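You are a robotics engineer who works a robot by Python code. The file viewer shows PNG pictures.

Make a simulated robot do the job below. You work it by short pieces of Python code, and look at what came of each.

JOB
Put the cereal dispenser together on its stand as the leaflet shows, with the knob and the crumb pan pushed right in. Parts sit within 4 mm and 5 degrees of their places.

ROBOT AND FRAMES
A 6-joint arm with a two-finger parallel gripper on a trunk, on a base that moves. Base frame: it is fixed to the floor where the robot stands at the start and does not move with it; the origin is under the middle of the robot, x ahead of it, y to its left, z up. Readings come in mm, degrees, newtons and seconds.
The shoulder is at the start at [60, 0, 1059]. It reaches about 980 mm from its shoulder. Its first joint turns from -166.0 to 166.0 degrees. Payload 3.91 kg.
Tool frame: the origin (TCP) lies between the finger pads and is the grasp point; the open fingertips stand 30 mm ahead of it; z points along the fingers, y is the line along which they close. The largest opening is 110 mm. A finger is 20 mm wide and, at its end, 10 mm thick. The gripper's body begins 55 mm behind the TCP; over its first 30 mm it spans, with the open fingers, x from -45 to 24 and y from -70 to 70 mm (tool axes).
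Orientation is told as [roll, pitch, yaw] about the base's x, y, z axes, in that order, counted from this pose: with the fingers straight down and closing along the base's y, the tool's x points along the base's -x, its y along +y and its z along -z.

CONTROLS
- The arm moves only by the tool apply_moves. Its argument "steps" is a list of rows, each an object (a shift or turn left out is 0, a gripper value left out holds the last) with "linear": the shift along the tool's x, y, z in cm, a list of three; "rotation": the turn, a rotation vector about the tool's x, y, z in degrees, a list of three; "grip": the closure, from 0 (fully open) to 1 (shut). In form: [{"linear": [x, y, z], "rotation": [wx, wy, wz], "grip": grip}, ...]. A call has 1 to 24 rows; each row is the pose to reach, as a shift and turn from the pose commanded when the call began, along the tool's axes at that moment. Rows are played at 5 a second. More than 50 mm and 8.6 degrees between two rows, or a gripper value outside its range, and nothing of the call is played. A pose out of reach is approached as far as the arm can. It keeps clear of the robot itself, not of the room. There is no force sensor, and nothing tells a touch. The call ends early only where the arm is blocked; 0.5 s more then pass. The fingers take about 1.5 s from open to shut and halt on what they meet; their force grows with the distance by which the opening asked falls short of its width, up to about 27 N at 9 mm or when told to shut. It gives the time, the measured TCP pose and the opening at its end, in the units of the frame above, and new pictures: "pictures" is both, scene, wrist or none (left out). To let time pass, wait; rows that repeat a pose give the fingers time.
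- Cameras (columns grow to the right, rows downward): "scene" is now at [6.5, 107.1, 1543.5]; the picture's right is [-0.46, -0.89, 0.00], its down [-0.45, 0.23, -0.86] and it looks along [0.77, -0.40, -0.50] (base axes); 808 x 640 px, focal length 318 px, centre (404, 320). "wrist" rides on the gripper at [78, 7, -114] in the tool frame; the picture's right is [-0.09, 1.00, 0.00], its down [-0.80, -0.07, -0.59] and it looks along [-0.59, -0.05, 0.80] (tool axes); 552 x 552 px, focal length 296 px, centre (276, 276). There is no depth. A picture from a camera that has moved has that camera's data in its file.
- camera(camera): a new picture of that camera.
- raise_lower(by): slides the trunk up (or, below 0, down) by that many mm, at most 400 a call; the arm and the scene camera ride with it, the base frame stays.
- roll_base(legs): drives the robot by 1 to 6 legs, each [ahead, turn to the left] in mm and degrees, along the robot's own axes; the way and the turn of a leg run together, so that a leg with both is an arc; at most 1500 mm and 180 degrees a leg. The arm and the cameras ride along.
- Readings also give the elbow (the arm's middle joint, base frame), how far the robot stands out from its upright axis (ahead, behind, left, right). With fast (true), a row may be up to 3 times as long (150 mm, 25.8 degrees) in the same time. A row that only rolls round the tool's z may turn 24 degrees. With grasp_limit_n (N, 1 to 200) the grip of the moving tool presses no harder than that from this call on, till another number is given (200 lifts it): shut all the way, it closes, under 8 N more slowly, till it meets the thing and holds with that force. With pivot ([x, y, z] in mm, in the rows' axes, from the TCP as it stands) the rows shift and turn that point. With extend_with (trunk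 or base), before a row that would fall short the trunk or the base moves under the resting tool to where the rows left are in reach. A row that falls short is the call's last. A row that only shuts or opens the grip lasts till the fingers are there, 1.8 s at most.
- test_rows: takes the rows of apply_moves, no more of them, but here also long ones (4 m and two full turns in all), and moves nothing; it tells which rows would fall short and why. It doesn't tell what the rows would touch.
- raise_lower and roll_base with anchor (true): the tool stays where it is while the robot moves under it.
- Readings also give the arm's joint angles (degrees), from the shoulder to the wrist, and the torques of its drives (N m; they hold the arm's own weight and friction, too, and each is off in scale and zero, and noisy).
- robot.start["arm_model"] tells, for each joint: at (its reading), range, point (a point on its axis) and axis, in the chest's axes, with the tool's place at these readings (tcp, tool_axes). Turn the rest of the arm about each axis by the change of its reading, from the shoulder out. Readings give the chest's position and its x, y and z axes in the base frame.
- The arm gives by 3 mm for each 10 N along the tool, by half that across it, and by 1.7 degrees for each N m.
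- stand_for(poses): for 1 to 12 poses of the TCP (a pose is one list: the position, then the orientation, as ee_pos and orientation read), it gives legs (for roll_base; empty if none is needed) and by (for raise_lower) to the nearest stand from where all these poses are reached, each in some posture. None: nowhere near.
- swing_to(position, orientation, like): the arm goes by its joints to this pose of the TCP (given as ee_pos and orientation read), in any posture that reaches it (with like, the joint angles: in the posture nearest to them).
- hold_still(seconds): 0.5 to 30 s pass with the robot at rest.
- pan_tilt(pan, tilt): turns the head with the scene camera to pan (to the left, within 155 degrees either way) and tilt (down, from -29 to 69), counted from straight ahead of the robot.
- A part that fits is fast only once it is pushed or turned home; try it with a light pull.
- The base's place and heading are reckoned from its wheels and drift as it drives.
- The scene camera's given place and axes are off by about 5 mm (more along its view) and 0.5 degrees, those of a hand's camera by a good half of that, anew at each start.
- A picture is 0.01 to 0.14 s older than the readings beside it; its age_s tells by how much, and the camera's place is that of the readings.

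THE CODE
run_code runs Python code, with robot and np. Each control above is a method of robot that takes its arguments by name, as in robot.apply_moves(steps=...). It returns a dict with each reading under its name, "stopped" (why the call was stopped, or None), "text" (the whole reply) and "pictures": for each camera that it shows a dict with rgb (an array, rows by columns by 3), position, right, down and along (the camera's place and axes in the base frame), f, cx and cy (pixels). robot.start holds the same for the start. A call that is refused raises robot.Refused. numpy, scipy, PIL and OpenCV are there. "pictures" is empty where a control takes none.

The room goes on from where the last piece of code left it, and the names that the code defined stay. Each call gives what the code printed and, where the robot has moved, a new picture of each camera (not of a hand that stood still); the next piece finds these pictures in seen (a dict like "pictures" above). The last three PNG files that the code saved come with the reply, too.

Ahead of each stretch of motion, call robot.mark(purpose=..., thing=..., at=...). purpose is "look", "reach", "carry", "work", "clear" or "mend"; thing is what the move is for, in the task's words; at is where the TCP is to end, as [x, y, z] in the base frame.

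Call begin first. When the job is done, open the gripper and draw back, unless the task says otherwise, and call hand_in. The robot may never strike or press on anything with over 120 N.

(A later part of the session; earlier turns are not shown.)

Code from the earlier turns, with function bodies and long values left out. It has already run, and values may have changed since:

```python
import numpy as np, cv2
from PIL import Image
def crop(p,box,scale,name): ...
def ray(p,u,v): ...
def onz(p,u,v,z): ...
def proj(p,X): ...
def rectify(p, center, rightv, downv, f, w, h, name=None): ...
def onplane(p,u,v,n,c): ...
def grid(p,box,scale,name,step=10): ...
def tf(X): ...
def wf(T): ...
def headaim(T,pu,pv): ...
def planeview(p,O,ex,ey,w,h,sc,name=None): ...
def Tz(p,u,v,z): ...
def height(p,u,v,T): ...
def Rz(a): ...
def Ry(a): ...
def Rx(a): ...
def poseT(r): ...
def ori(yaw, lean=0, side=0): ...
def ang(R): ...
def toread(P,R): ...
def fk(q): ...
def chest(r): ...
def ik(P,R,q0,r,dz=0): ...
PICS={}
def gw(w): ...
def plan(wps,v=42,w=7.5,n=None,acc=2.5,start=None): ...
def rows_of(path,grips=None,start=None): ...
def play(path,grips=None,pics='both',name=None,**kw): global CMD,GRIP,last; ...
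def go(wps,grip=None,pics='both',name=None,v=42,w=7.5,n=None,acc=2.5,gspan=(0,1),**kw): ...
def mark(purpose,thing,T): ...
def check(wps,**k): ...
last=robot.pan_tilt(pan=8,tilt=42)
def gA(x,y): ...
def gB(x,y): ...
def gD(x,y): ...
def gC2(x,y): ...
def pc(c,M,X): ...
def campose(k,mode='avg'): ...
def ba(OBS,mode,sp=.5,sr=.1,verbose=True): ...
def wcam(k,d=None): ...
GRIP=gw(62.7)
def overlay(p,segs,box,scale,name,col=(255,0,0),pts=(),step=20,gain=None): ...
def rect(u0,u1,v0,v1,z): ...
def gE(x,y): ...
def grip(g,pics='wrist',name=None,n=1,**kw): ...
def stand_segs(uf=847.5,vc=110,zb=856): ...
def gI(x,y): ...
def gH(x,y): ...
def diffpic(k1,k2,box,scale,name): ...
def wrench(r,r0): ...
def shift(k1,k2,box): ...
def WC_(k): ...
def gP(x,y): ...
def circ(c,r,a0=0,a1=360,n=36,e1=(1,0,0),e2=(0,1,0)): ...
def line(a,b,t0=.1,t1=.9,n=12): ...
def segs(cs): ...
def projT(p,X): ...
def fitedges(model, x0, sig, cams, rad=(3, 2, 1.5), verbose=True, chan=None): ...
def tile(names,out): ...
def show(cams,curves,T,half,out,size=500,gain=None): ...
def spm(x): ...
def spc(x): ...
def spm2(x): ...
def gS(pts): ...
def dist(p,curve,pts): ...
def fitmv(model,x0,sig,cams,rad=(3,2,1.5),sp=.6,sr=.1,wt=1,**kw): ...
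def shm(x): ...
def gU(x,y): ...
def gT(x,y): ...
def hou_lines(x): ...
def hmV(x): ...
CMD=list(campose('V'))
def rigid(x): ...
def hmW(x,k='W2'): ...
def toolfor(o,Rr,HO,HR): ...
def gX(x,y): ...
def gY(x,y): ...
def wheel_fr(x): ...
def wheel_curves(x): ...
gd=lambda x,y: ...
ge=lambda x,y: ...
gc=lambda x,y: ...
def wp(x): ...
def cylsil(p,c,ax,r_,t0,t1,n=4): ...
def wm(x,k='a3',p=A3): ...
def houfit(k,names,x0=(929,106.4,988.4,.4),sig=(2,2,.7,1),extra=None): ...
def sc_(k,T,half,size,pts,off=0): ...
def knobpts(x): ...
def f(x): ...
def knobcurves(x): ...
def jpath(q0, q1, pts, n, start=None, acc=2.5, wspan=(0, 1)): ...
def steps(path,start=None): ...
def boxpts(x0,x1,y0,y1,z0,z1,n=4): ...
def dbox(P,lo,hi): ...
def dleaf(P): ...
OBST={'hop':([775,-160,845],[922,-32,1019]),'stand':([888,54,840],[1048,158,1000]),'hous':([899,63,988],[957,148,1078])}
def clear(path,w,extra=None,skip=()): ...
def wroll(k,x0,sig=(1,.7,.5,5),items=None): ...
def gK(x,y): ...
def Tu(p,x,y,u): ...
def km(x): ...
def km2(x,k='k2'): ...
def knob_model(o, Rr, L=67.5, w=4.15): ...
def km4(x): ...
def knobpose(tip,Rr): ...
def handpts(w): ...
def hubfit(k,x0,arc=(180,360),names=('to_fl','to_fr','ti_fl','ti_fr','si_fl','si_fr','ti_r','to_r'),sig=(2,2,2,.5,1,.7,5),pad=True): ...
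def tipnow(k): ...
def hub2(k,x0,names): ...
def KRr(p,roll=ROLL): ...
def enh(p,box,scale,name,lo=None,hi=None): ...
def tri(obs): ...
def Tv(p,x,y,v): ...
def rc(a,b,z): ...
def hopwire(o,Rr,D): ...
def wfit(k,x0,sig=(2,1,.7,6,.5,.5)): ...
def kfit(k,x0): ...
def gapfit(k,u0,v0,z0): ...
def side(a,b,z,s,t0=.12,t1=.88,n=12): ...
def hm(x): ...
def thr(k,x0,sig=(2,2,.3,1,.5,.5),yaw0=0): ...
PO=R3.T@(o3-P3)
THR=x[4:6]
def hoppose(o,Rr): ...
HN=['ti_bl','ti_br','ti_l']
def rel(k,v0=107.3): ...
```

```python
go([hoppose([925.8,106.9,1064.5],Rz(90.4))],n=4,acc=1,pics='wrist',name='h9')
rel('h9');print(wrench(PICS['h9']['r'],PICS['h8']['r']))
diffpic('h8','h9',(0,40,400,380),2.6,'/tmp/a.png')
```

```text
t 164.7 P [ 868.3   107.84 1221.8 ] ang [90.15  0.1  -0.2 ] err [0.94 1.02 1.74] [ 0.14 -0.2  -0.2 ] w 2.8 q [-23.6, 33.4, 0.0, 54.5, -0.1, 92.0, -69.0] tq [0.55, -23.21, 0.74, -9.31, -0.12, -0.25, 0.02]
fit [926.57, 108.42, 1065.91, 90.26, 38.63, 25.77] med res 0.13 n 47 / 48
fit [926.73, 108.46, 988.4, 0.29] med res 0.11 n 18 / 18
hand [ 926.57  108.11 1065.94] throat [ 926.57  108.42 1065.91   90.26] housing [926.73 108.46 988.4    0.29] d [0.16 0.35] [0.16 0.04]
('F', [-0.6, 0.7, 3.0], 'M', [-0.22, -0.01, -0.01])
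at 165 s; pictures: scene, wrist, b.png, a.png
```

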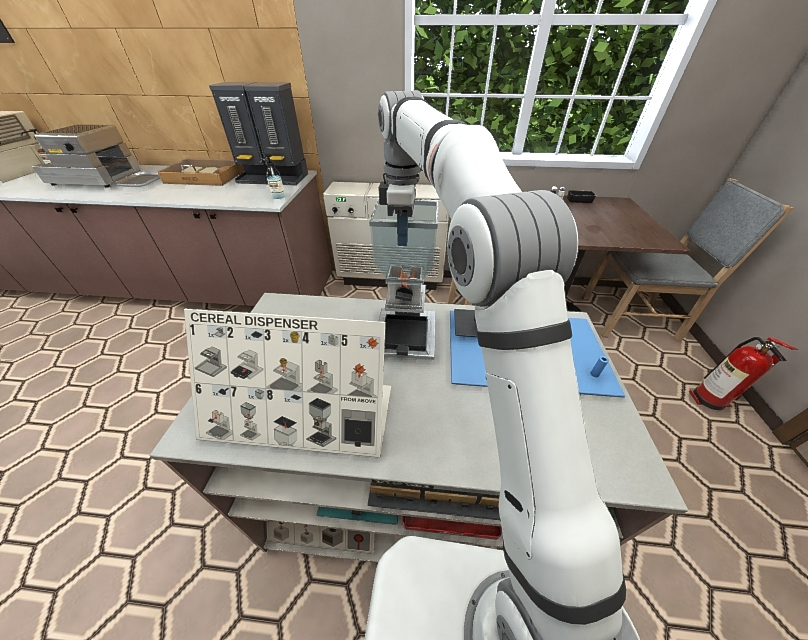

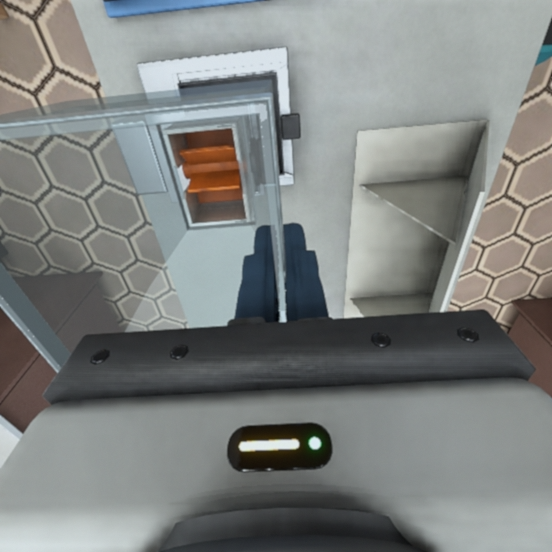

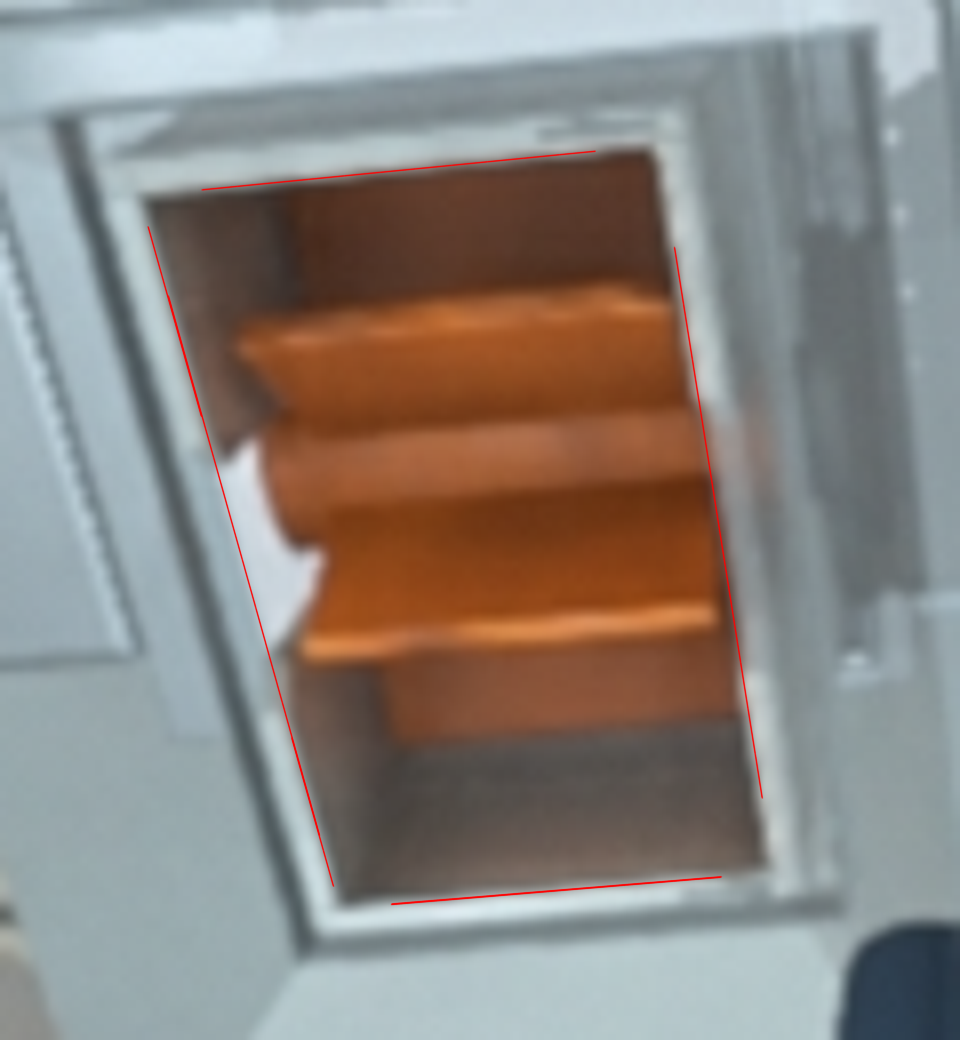

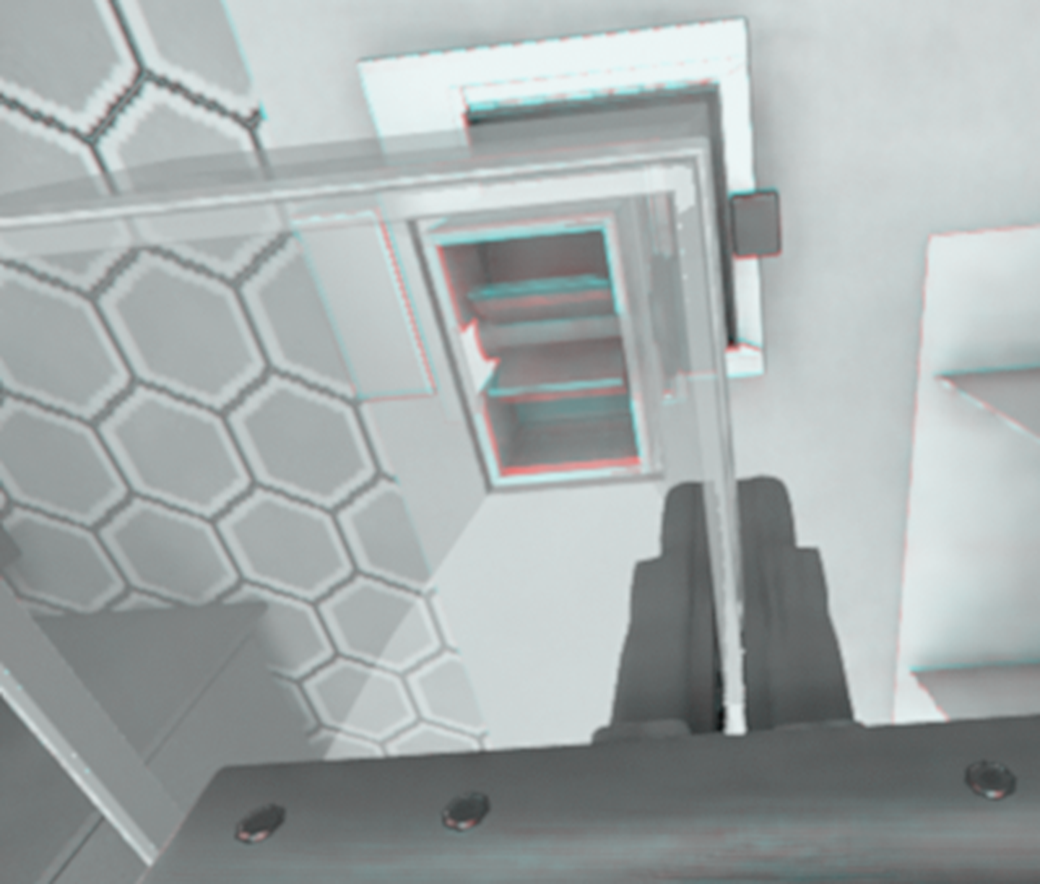

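```python
def wfit2(k,x0,sig=(1.5,1,.3,6)):
    p=WC_(k)
    def m(x):
        c=np.array(x[:3]);Rr=Rz(.3)@Rx(x[3]);Rp,lp=33.35,23.4;T=lambda P:np.array(P)@Rr.T+c;ax=np.array([1.,0,0])
        def pe(i,r_,t):
            a=np.radians(60*i);return r_*np.array([0,np.cos(a),np.sin(a)])+t*np.array([0,-np.sin(a),np.cos(a)])
        cs=[T(line(pe(i,Rp,t)-ax*lp,pe(i,Rp,t)+ax*lp,.15,.9)) for i,t in [(0,1.5),(1,-1.5),(2,1.5)]]
        cs+=[T(line(pe(1,9.7,1.5)-ax*lp,pe(1,9.7,1.5)+ax*lp,.15,.9)),T(line(pe(2,9.7,-1.5)-ax*lp,pe(2,9.7,-1.5)+ax*lp,.15,.9))]
        cs+=[T(line(pe(1,14,1.5)+ax*lp,pe(1,Rp,1.5)+ax*lp,n=6)),T(circ([30.8,0,0],9.75,60,170,8,(0,1,0),(0,0,1)))]
        return [(k,c_) for c_ in cs]
    x=fitedges(m,x0,sig,{k:p},rad=(2.5,2,1.5));return x,m(x)
ns=[]
for k,v0,r0_ in (('h7',108.3,0),('h8',108.3,0),('h9',107.5,10)):
    x,m=wfit2(k,[927.5,v0,1038,r0_]);overlay(WC_(k),segs([c for _,c in m]),(150,110,270,240),5,'/tmp/_%s.bmp'%k);ns.append('/tmp/_%s.bmp'%k)
tile(ns,'/tmp/a.png')
# stand features as a reference
def standfit(k,x0=(0,0)):
    p=WC_(k)
    def m(x):
        d=np.array([x[0],x[1],0])
        return [(k,line([860,17,855],[1040,17,855])+d),(k,line([1046,20,855],[1046,60,855])+d)]
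    return fitedges(m,x0,(3,3),{k:p},rad=(4,3,2),verbose=False),m
for k in ('h5','h6','h7','h8','h9'): print(k,standfit(k)[0])
enh(PICS['h9']['wrist'],(90,30,310,250),5,'/tmp/b.png')
```

```text
fit [927.77, 108.63, 1037.98, -0.34] med res 0.21 n 71 / 74
fit [926.67, 108.45, 1038.0, -0.56] med res 0.2 n 71 / 74
fit [927.22, 107.74, 1037.92, 9.86] med res 0.19 n 69 / 74
h5 [-1.91 -0.44]
h6 [-1.71  0.75]
h7 [-1.    1.54]
h8 [-2.02  2.25]
h9 [-1.31  2.08]
at 165 s; pictures: a.png, b.png
```

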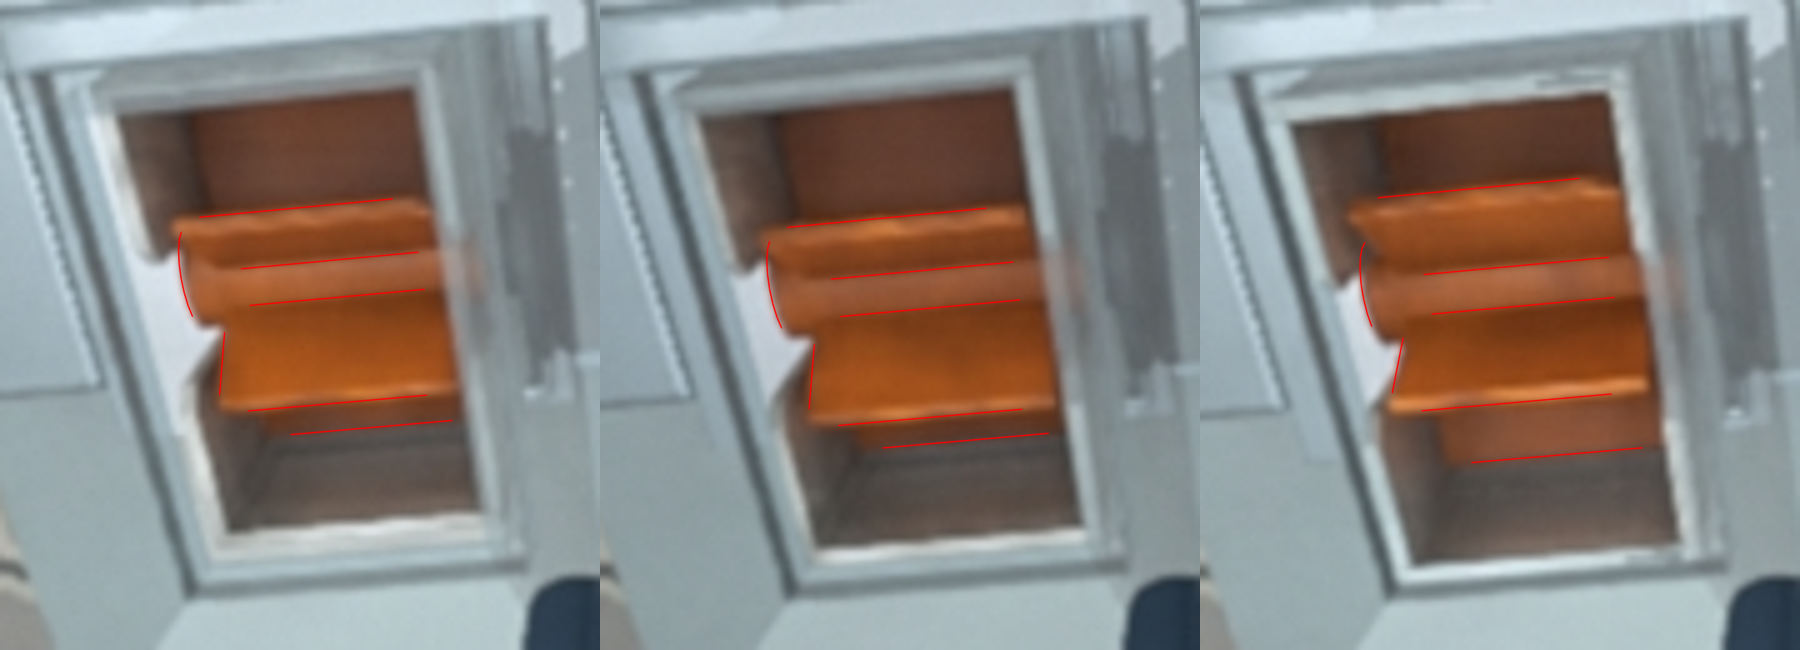

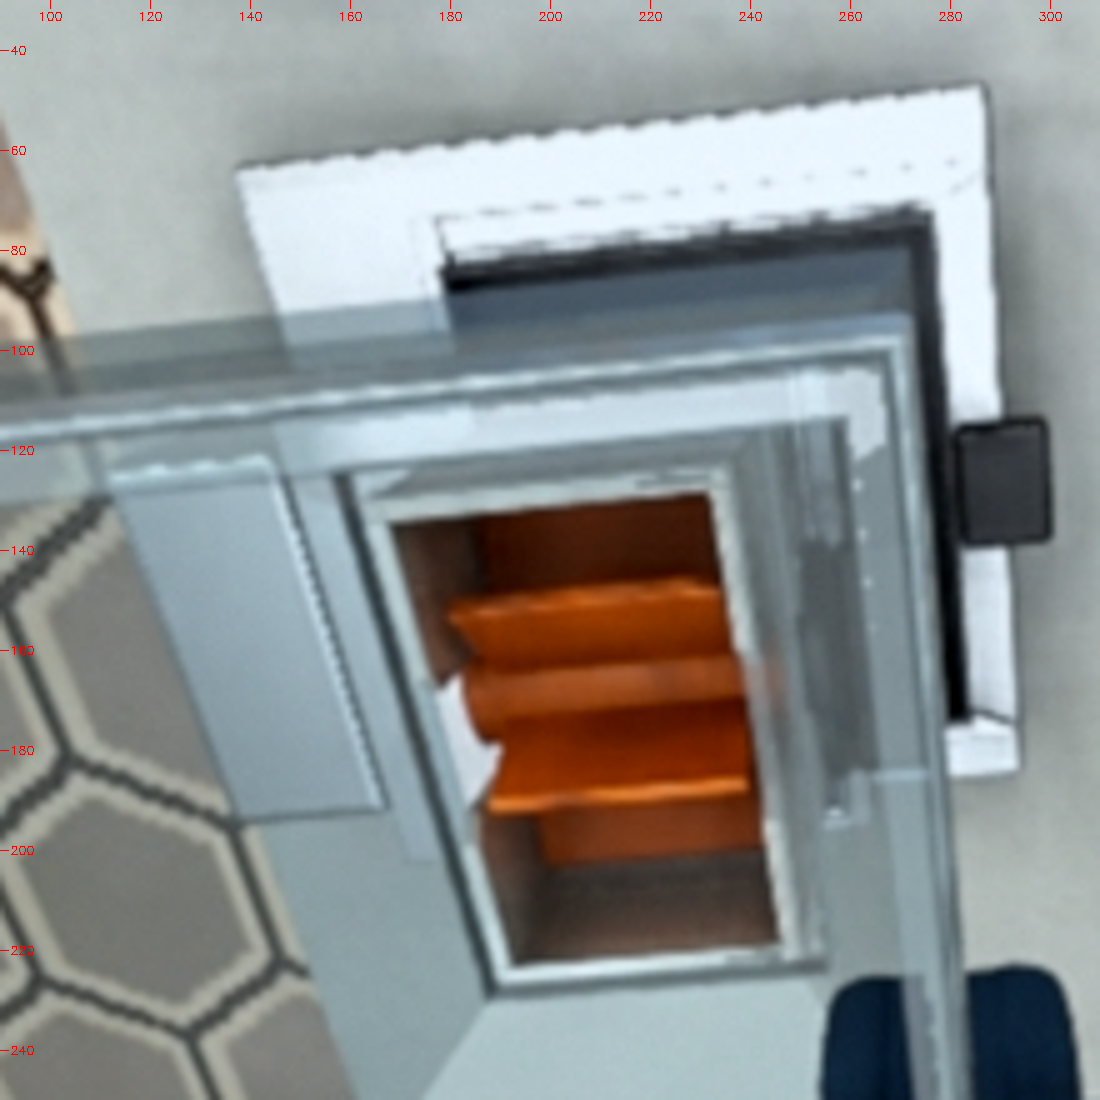

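```python
enh(PICS['G']['wrist'],(0,80,200,290),5,'/tmp/a.png',10,130)
enh(PICS['D']['wrist'],(0,110,210,300),5,'/tmp/b.png',10,130)
enh(PICS['k15']['wrist'],(370,30,552,200),6,'/tmp/c.png',10,150)
```

```text
at 165 s; pictures: a.png, b.png, c.png
```

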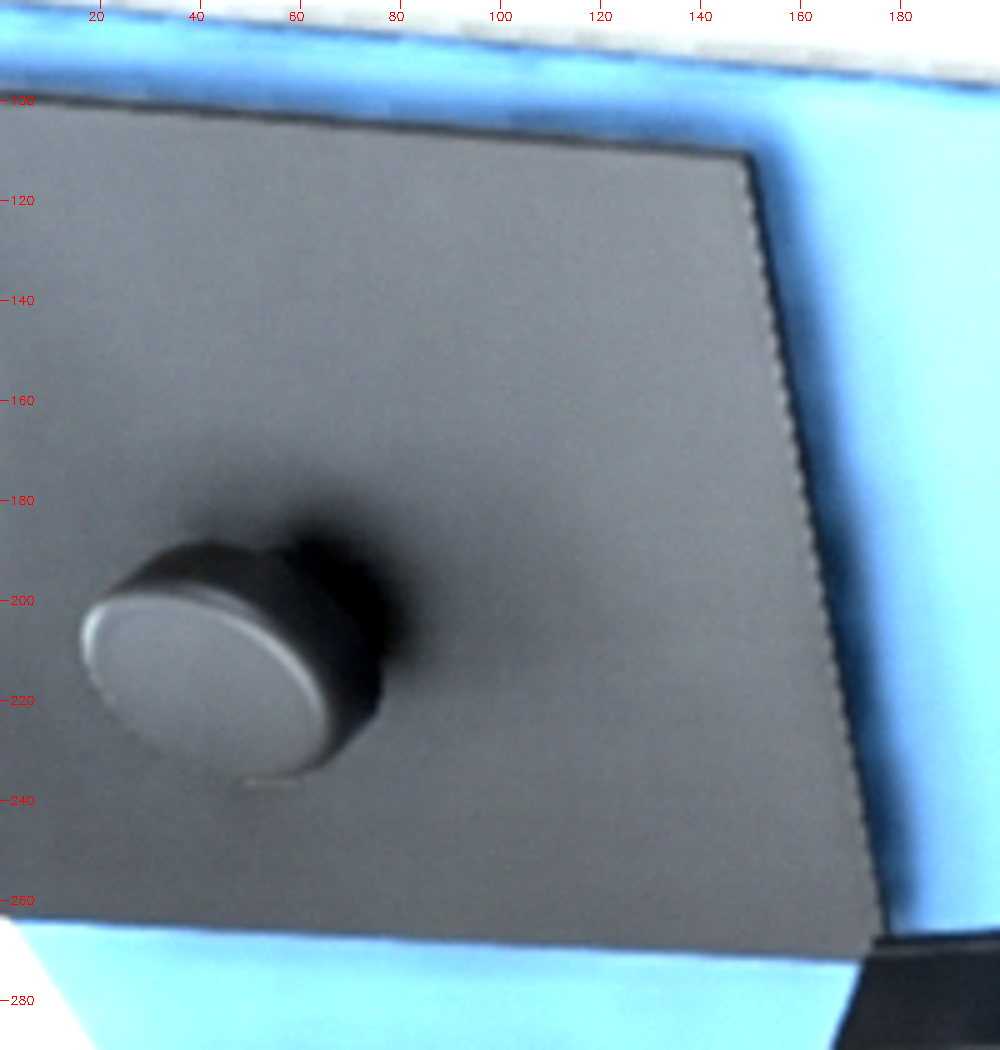

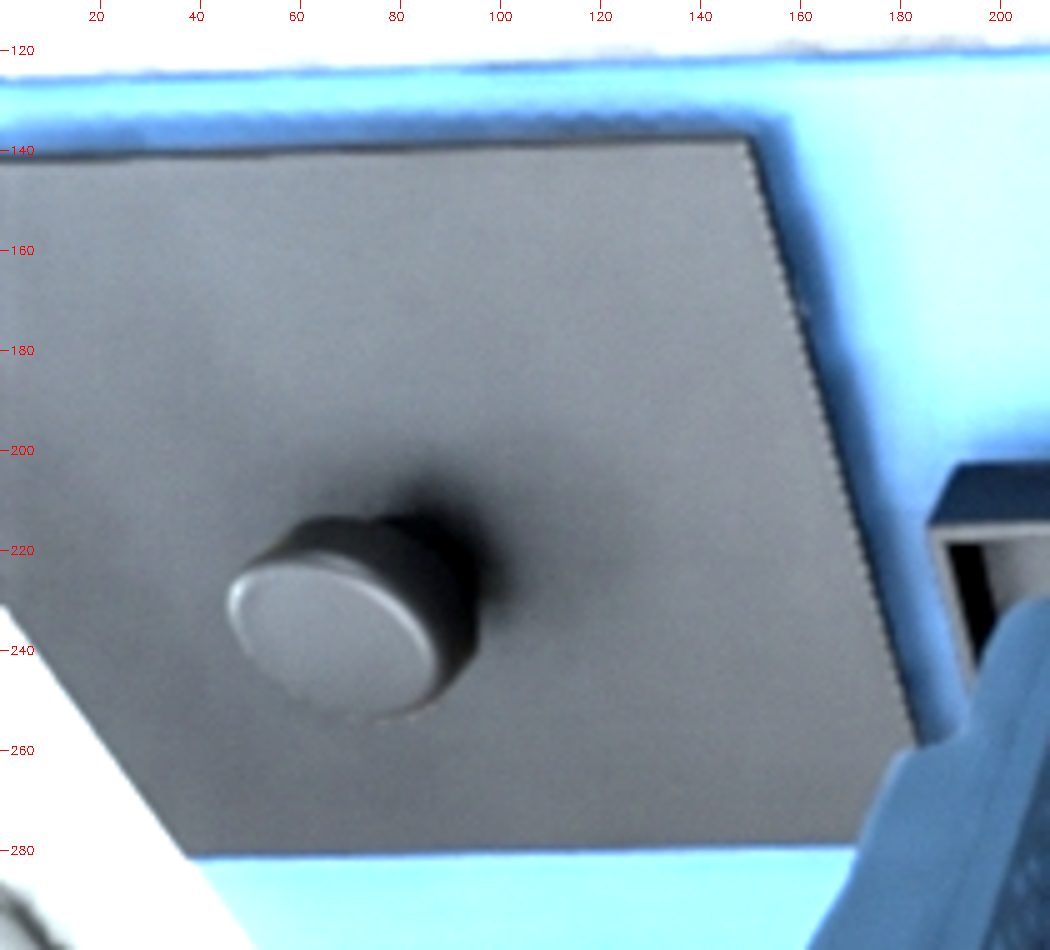

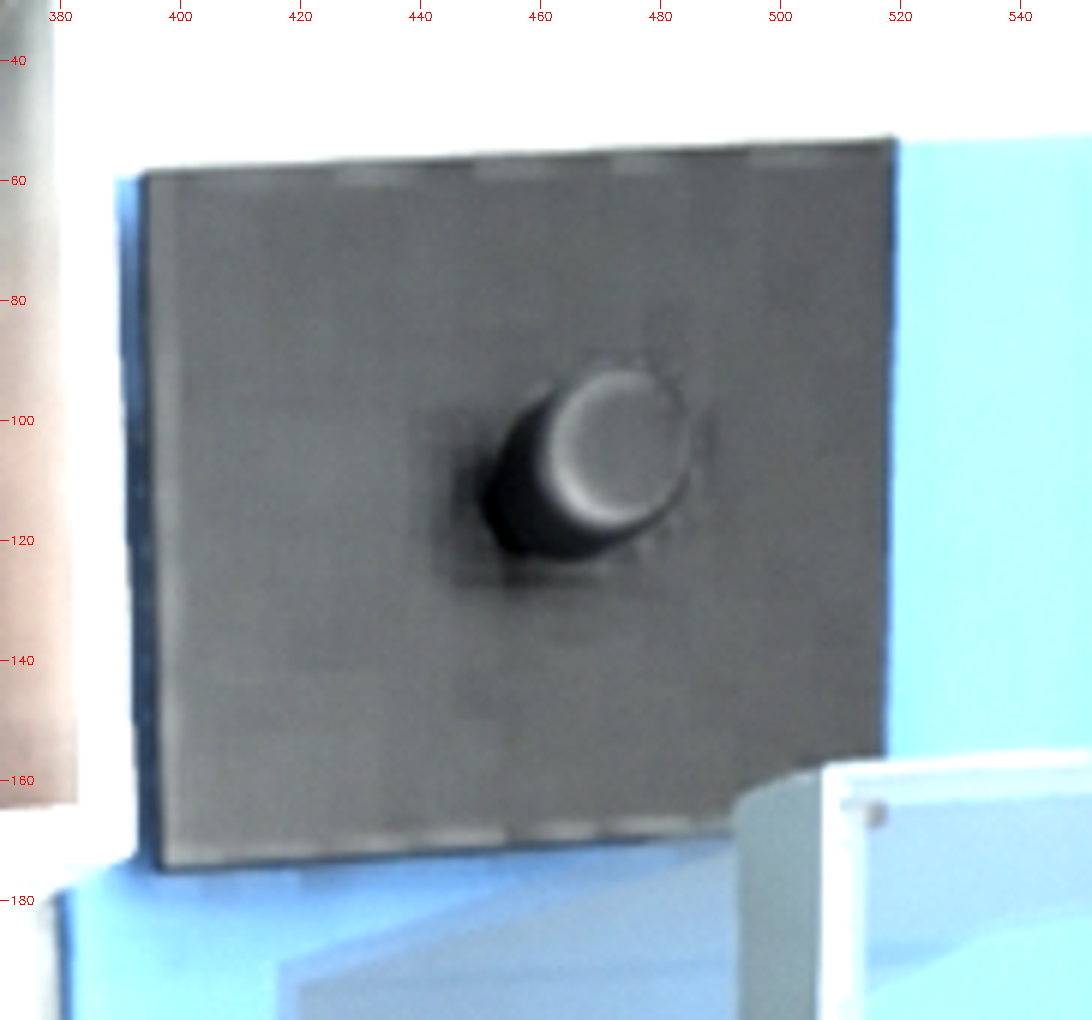

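```python
print(tri({'G':(41,216.5),'D':(67,237.5),'k15':(472.5,104)}))
def lm(x):
    o=np.array([x[0],x[1],0.]);Rr=Rz(x[2]);A,B,z,th=x[3:7];T=lambda P:P@Rr.T+o;out=[]
    out+=[('G',T(side(A,B,z,'f',.2,.8))),('G',T(side(A,B,z-th,'b',.05,.7))),('G',T(side(A,B,z-th,'r',.15,.9)))]
    out+=[('D',T(side(A,B,z,'f',.2,.9))),('D',T(side(A,B,z-th,'b',.05,.85))),('D',T(side(A,B,z-th,'r',.3,.9)))]
    for k in ('k15','k14'): out+=[(k,T(side(A,B,z,'b'))),(k,T(side(A,B,z,'r',.35,.9))),(k,T(side(A,B,z-th,'f',.5,.9))),(k,T(side(A,B,z-th,'l')))]
    out+=[('h4',T(side(A,B,z-th,'f',.05,.6))),('h4',T(side(A,B,z,'r',.05,.8)))]
    return out
cams={k:WC_(k) for k in ('G','D','k15','k14','h4')}
xl,ml,d=fitmv(lm,[1000,-115.5,.5,60.5,71.5,858,3],[3,3,1,2,2,4,.5],cams,rad=(4,2.5,1.5))
ns=[]
for k in ('G','D','k15','k14'):
    cs=[c for kk,c in ml if kk==k];c0=np.array([xl[0],xl[1],0]);dd=d[k][:3]
    cs+=[circ(c0+[0,0,887]+dd,14.5),circ(c0+[0,0,874]+dd,14.5),circ(c0+[0,0,xl[5]]+dd,8.5)]
    q=projT(cams[k],[[xl[0],xl[1],875]])[0].astype(int);h=60 if k in 'GD' else 36
    p=dict(cams[k]);p['rgb']=np.clip(p['rgb']*1.9,0,255).astype(np.uint8)
    overlay(p,segs(cs)[::2],(q[0]-h,q[1]-h,q[0]+h,q[1]+h),300/h,'/tmp/_%s.bmp'%k);ns.append(np.array(Image.open('/tmp/_%s.bmp'%k))[:598,:598])
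Image.fromarray(np.vstack([np.hstack(ns[:2]),np.hstack(ns[2:])])).save('/tmp/a.png')
```

```text
(array([1000.93, -116.04,  880.5 ]), [0.4, 0.9, 1.1])
fit [998.66, -114.82, -0.09, 60.67, 70.96, 856.61, 2.98]
{'G': [-0.07, -0.02, -0.1, -0.02, -0.01, 0.02], 'D': [-0.39, -0.0, -0.64, -0.04, -0.02, 0.02], 'k15': [0.22, 14.12, 0.2, -1.48, -0.02, -0.06], 'k14': [0.02, 0.22, 5.98, 0.1, -0.09, 0.06], 'h4': [0.11, -0.22, 0.18, -0.06, -0.03, 0.01]}
at 165 s; pictures: a.png
```

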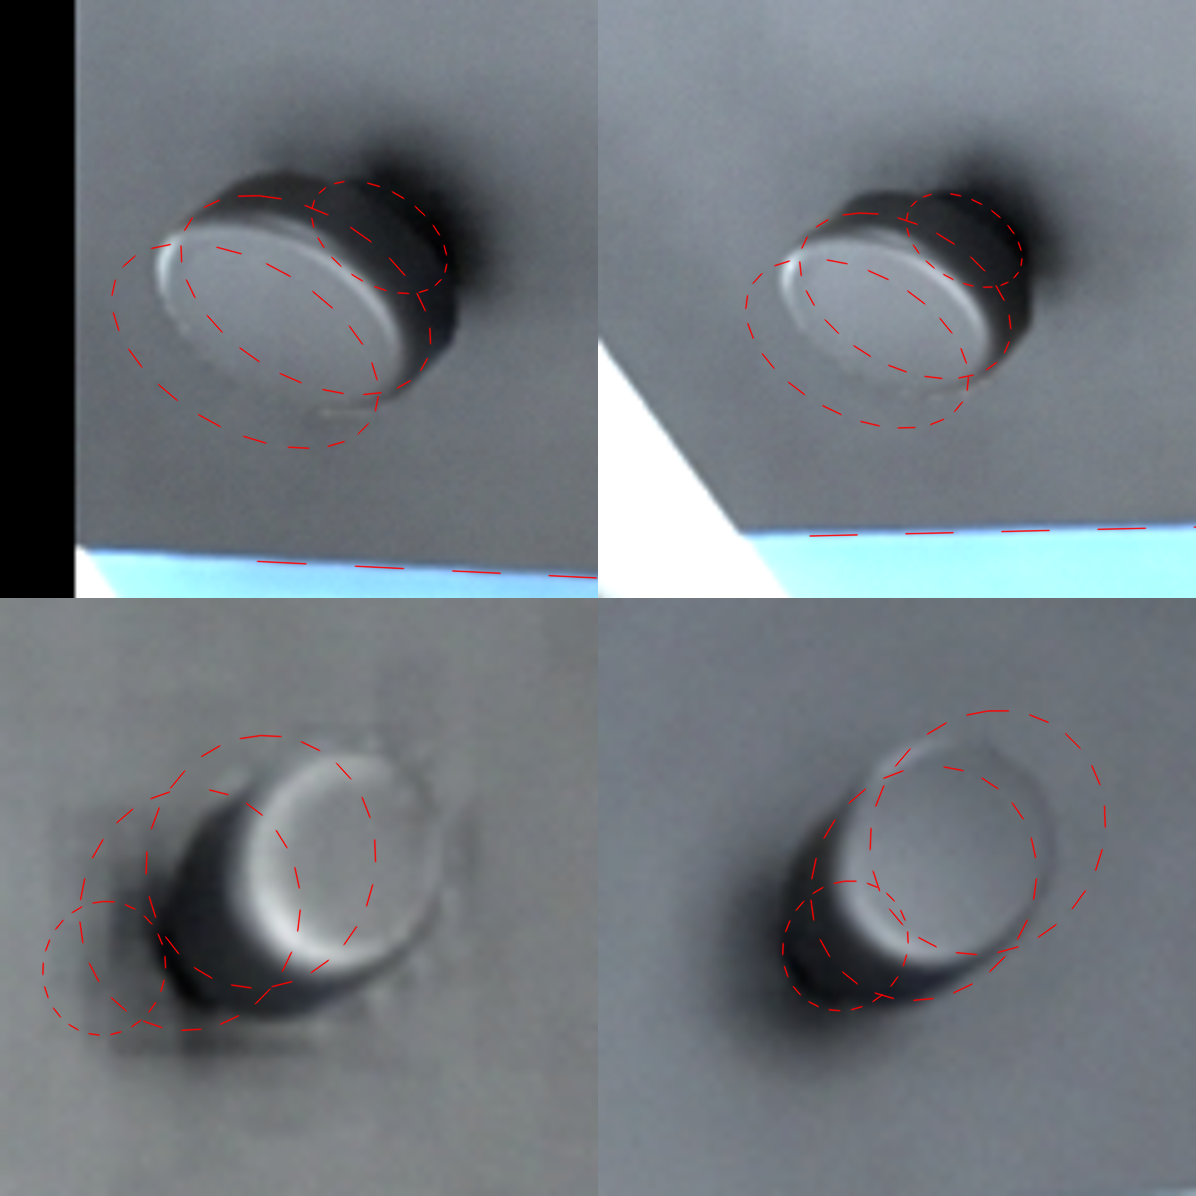

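```python
OBST['hop']=([865,34,1065],[990,180,1240])
P0,R0_=CMD
up=(P0+[0,0,64],R0_)
p1=plan([up],v=20,acc=1.5)
LL=22
Rg=ori(0,LL);Pg=np.array([992,-115.3,892.5]);Pa=Pg-Rg[:,2]*55
wps=[(np.array([868,30,1292.]),ori(72,4)),(np.array([885,-65,1235.]),ori(42,11)),(np.array([935,-112,1060.]),ori(8,20)),(Pa,Rg)]
p2=plan(wps,v=42,w=7.5,start=up);print(len(p1),len(p2),steps(p2,up).max(0));print(clear(p2,50).round(0).T)
q=last['joint angles']
for p_,R_ in p1+p2: q,e=ik(p_,R_,q,last);print(q.round(0),e,end=';')
print();print(ik(np.array([919.5,106,1300]),Rg,q,last),ik(np.array([919.5,106,1275]),Rg,q,last),ik(np.array([919.5,-30,1310]),Rg,q,last))
```

```text
5 17 [41.57  7.42]
[[197. 203. 211. 220. 228. 234. 240. 244. 248. 250. 245. 245. 246. 244. 244. 248. 247.]
 [410. 413. 415. 415. 408. 394. 376. 356. 329. 292. 254. 214. 175. 135.  98.  74.  66.]
 [ 16.  19.  21.  24.  24.  32.  48.  62.  61.  66.  75.  81.  84.  86.  87.  87.  88.]
 [256. 259. 262. 264. 261. 250. 237. 222. 202. 178. 156. 140. 130. 123. 110. 107. 107.]
 [178. 181. 184. 188. 189. 181. 170. 159. 145. 132. 127. 132. 119. 115. 116. 116. 116.]]
[-24.  34.   0.  53.  -0.  93. -69.] 0.0;[-24.  34.   0.  50.  -0.  96. -69.] 0.0;[-24.  35.   0.  45.  -0. 100. -69.] 0.0;[-24.  37.   0.  40.  -0. 103. -69.] 0.0;[-24.  37.   0.  38.  -0. 105. -69.] 0.0;[-23.  37.   0.  39.   0. 104. -68.] 0.0;[-21.  35.   0.  41.   1. 103. -66.] 0.0;[-18.  32.   0.  46.   2. 101. -62.] 0.0;[-15.  30.   0.  50.   4.  98. -57.] 0.0;[-12.  27.   0.  55.   5.  94. -53.] 0.0;[ -9.  26.   0.  60.   6.  89. -49.] 0.0;[ -7.  25.   0.  64.   6.  84. -45.] 0.0;[ -5.  24.   0.  69.   7.  79. -40.] 0.0;[ -4.  23.   0.  74.   7.  72. -35.] 0.0;[ -3.  24.   0.  79.   7.  64. -29.] 0.0;[ -2.  26.   0.  83.   6.  56. -24.] 0.0;[ -2.  28.   0.  86.   6.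  49. -17.] 0.0;[ -2.  31.   0.  88.   4.  42. -10.] 0.0;[-2. 34.  0. 88.  3. 37. -7.] 0.0;[-2. 38.  0. 88.  1. 32. -3.] 0.0;[-3. 41.  0. 87.  0. 30. -1.] 0.0;[-3. 42.  0. 87. -0. 29.  0.] 0.0;
(array([-24.42,  31.46,   0.  ,  47.86,  -8.18,  80.22,  21.89]), 0.0) (array([-24.42,  30.1 ,   0.  ,  54.08,  -8.33,  75.41,  22.6 ]), 0.0) (array([-11.43,  24.43,   0.  ,  57.61,  -3.45,  76.21,   9.14]), 0.0)
at 165 s; pictures: none, as the robot has not moved
```

```python
mark('clear','hopper',up[0])
play([(P0,R0_)]*3+p1,[gw(6),gw(14),gw(22)]+[gw(24)]*len(p1),'both','h10')
p=WC_('h10')
cw=hopwire(np.array([926.5,107,1066]),Rz(90.3),[70.35,60.25,173,46.3,33.2,69,6.5,12])
overlay(p,segs(cw[:2]),(0,50,320,330),4,'/tmp/a.png')
x,m=wfit2('h10',[927.2,107,1038,5]);overlay(p,segs([c for _,c in m]),(170,90,270,200),8,'/tmp/b.png')
```

```text
t 167.0 P [ 868.18  107.9  1285.5 ] ang [90.15 -0.    0.  ] err [0.81 1.08 1.44] [ 0.03  0.   -0.2 ] w 23.9 q [-23.6, 38.2, 0.0, 35.6, 0.0, 106.3, -69.0] tq [-0.38, -23.71, 0.56, -7.5, -0.01, -0.11, 0.04]
fit [927.09, 107.11, 1037.92, 9.38] med res 0.2 n 71 / 74
at 167 s; pictures: scene, wrist, a.png, b.png
```

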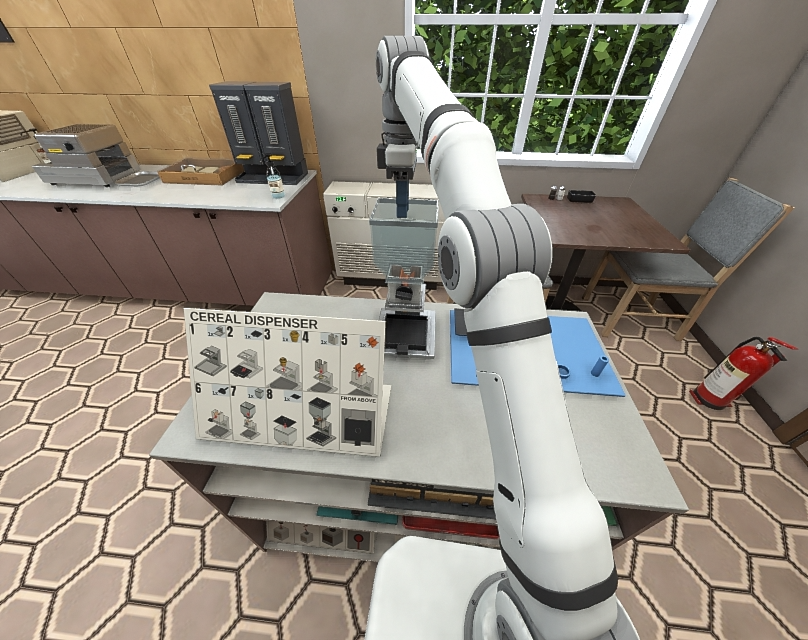

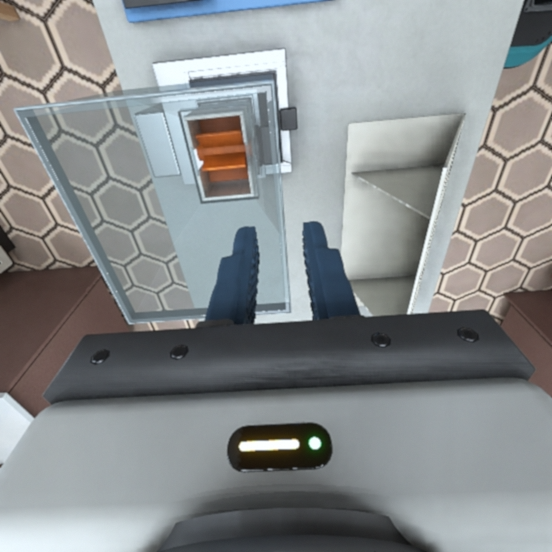

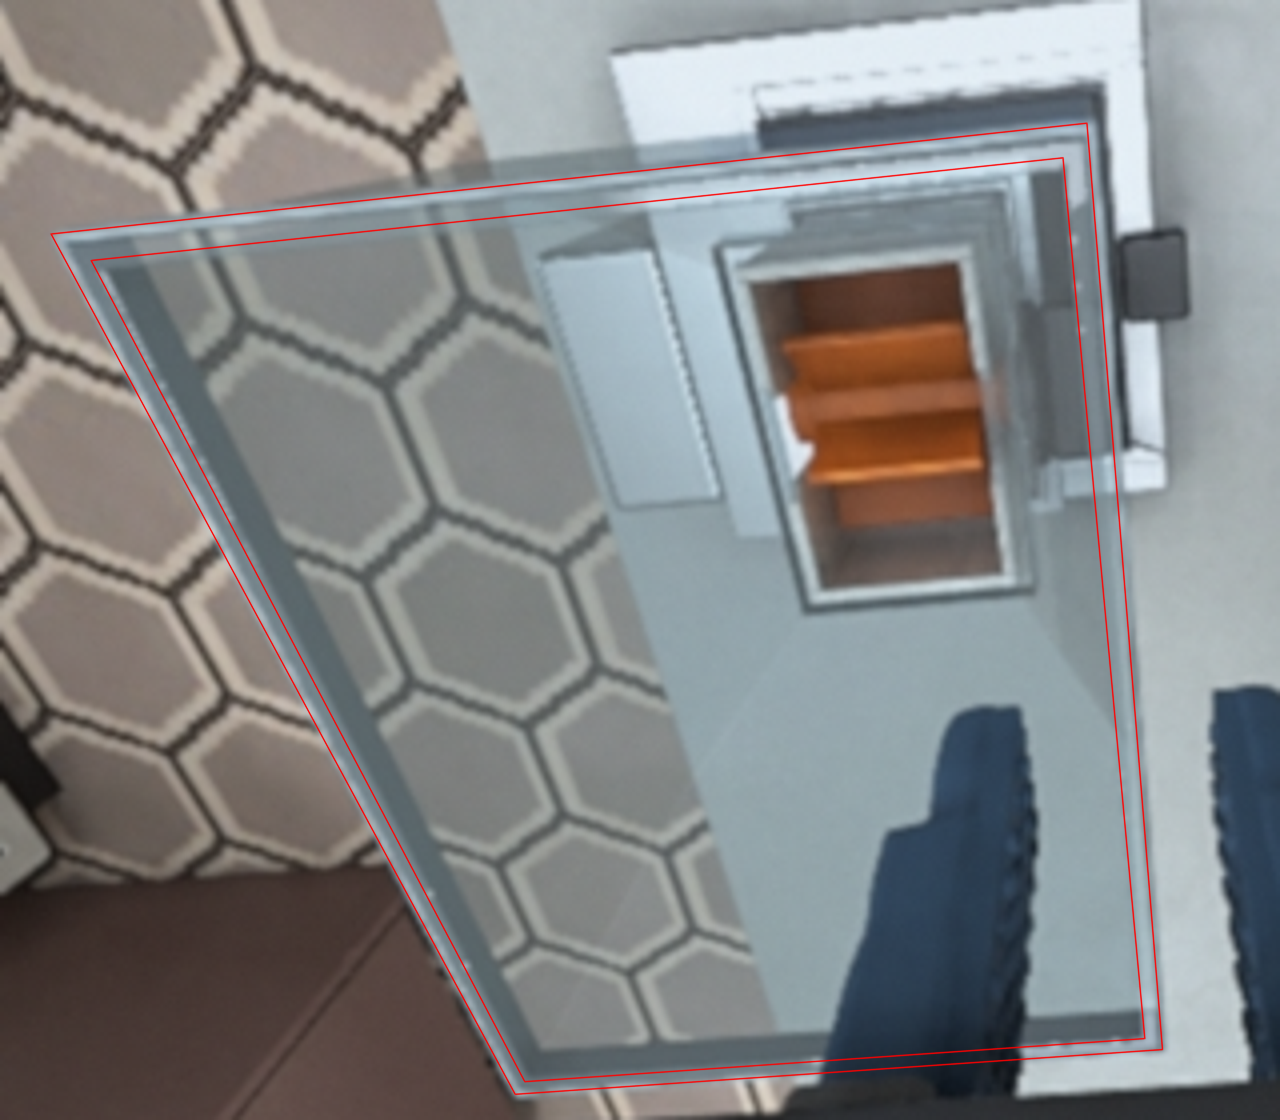

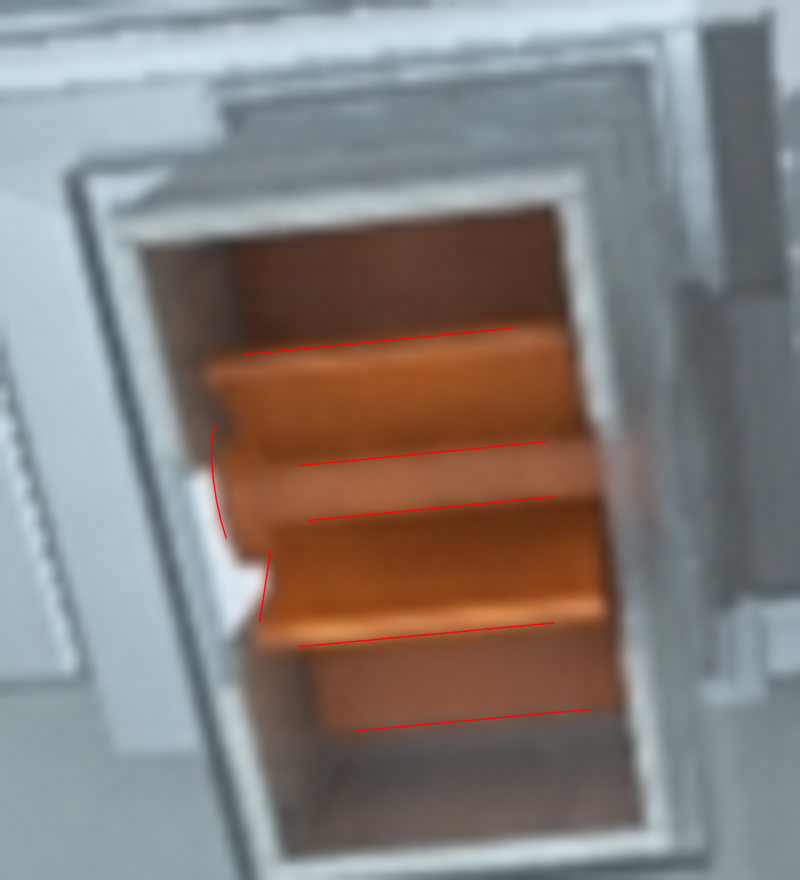

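```python
mark('reach','lid',Pg)
play(p2,list(np.linspace(GRIP,gw(52),len(p2))),'both','l1')
p=dict(WC_('l1'))
c0=np.array([999.5,-115.3,0])
cs=[np.array(rc(60.5,71,857.5))+c0,circ(c0+[0,0,881],14),circ(c0+[0,0,868],14)]
overlay(p,segs(cs),(120,40,440,330),4,'/tmp/a.png',gain=.6)
```

```text
t 170.7 P [ 972.66 -113.57  943.2 ] ang [-0.05 21.9   0.2 ] err [ 1.27  1.73 -0.3 ] [0.19 0.1  0.02] w 52.1 q [-2.7, 41.6, 0.0, 86.6, -0.1, 29.9, 0.4] tq [-0.17, -25.08, 0.6, -7.66, -0.09, -0.38, 0.07]
at 171 s; pictures: scene, wrist, a.png
```

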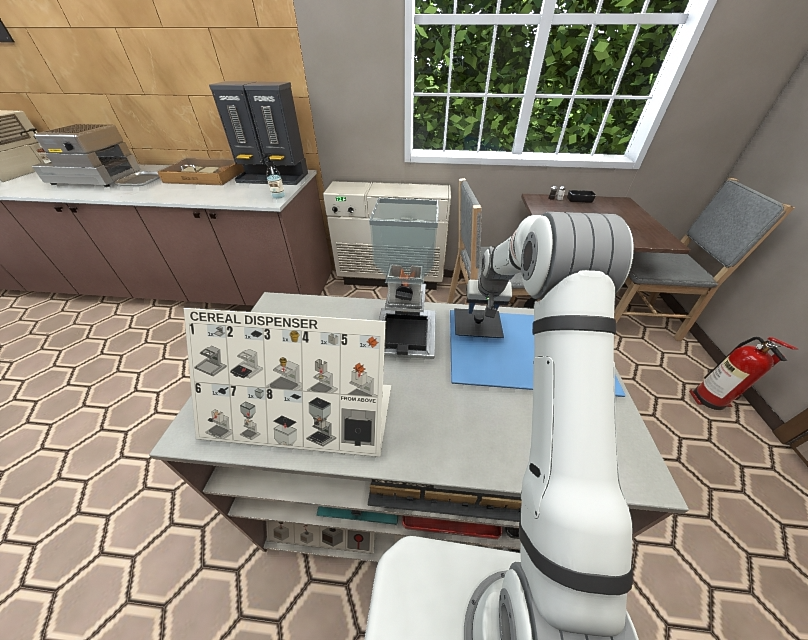

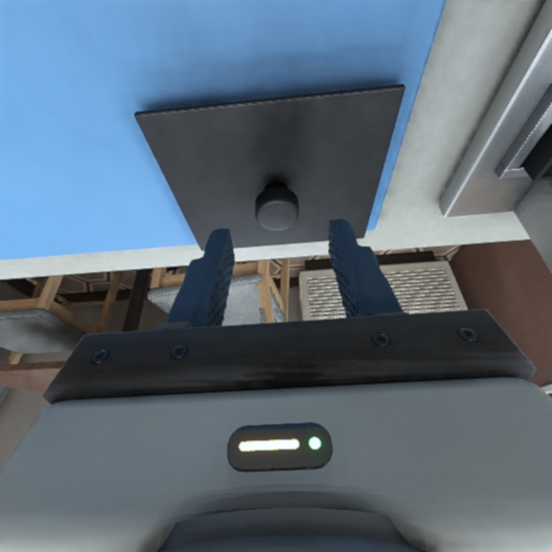

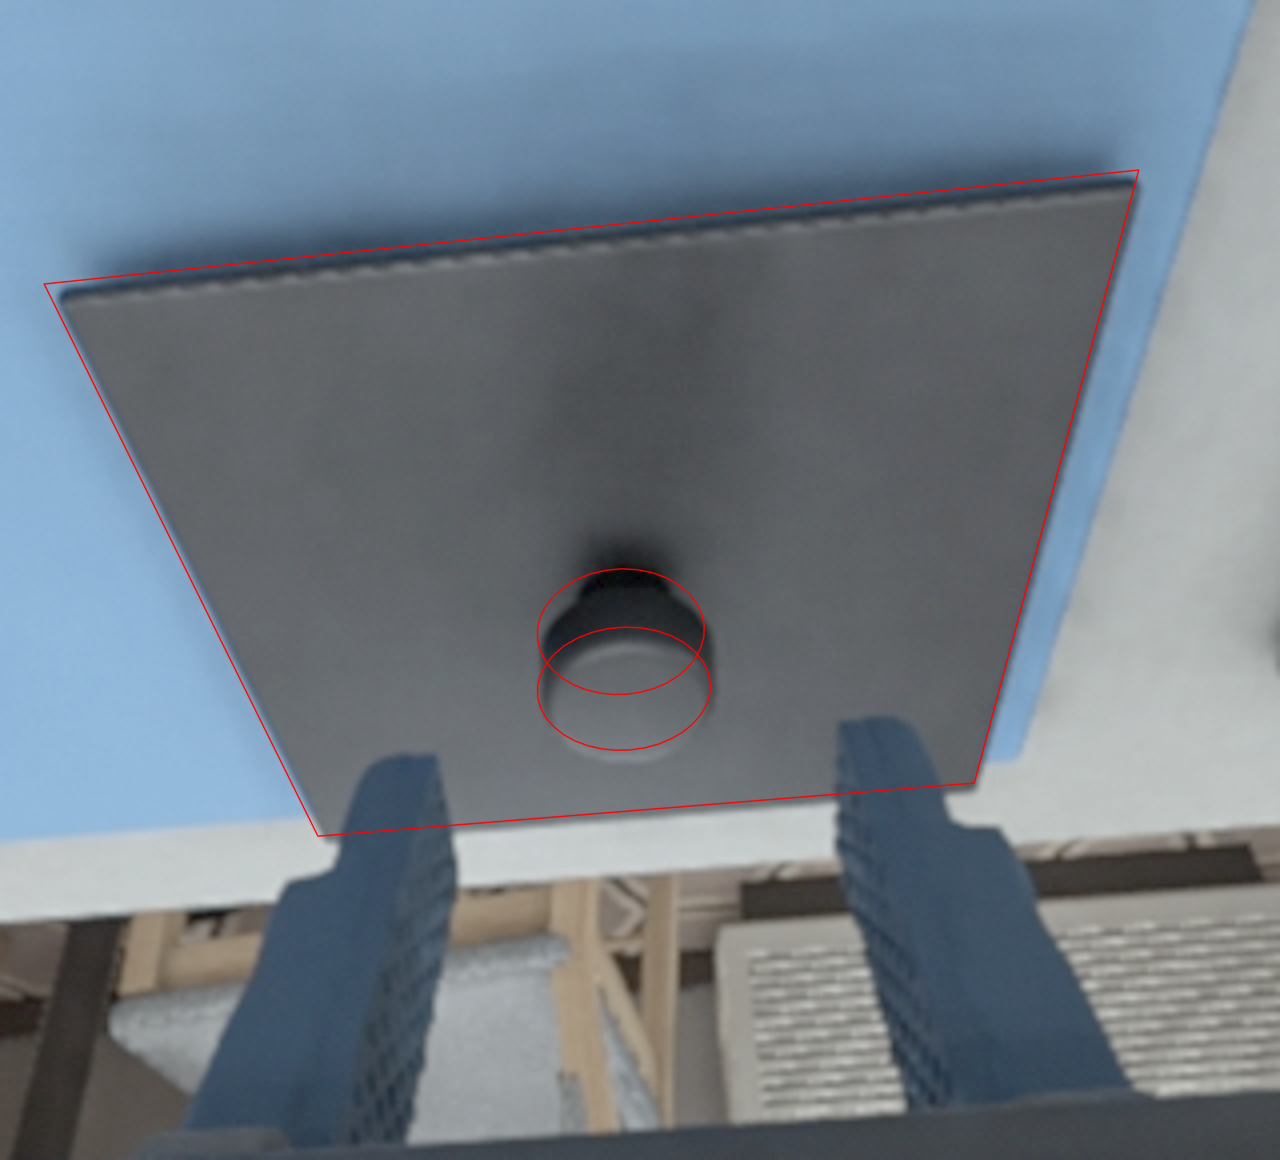

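```python
def lm2(x):
    out=[c for c in lm(x) if c[0] in ('G','D','h4')]
    o=np.array([x[0],x[1],0.]);Rr=Rz(x[2]);A,B,z,th=x[3:7];T=lambda P:P@Rr.T+o
    out+=[('l1',T(side(A,B,z-th,'f'))),('l1',T(side(A,B,z,'r'))),('l1',T(side(A,B,z,'l'))),('l1',T(side(A,B,z,'b',.25,.75)))]
    return out
cams={k:WC_(k) for k in ('G','D','h4','l1')}
xl,ml,d=fitmv(lm2,[1001,-114.6,0,60.4,70.5,859,3],[3,3,1,1,1,4,.5],cams,rad=(3,2,1.5))
c0=np.array([xl[0],xl[1],0])+d['l1'][:3]
cs=[c for k,c in ml if k=='l1']+[circ(c0+[0,0,882],14),circ(c0+[0,0,870],14),circ(c0+[0,0,xl[5]],8)]
overlay(cams['l1'],segs(cs),(120,40,440,330),4,'/tmp/a.png',gain=.6)
print(tri({'G':(41,216.5),'D':(67,237.5),'l1':(276.8,215.5)}))
```

```text
fit [999.44, -114.92, -0.02, 60.4, 71.46, 857.0, 3.02]
{'G': [1.28, -0.48, 2.06, -0.0, 0.01, -0.02], 'D': [-0.73, 0.18, -0.32, -0.03, 0.0, 0.0], 'h4': [-0.25, -0.02, -0.13, 0.0, 0.05, -0.01], 'l1': [4.05, 0.22, 0.04, 0.02, 0.03, 0.05]}
(array([1000.78, -115.93,  880.9 ]), [0.2, 1.1, 1.2])
at 171 s; pictures: a.png
```

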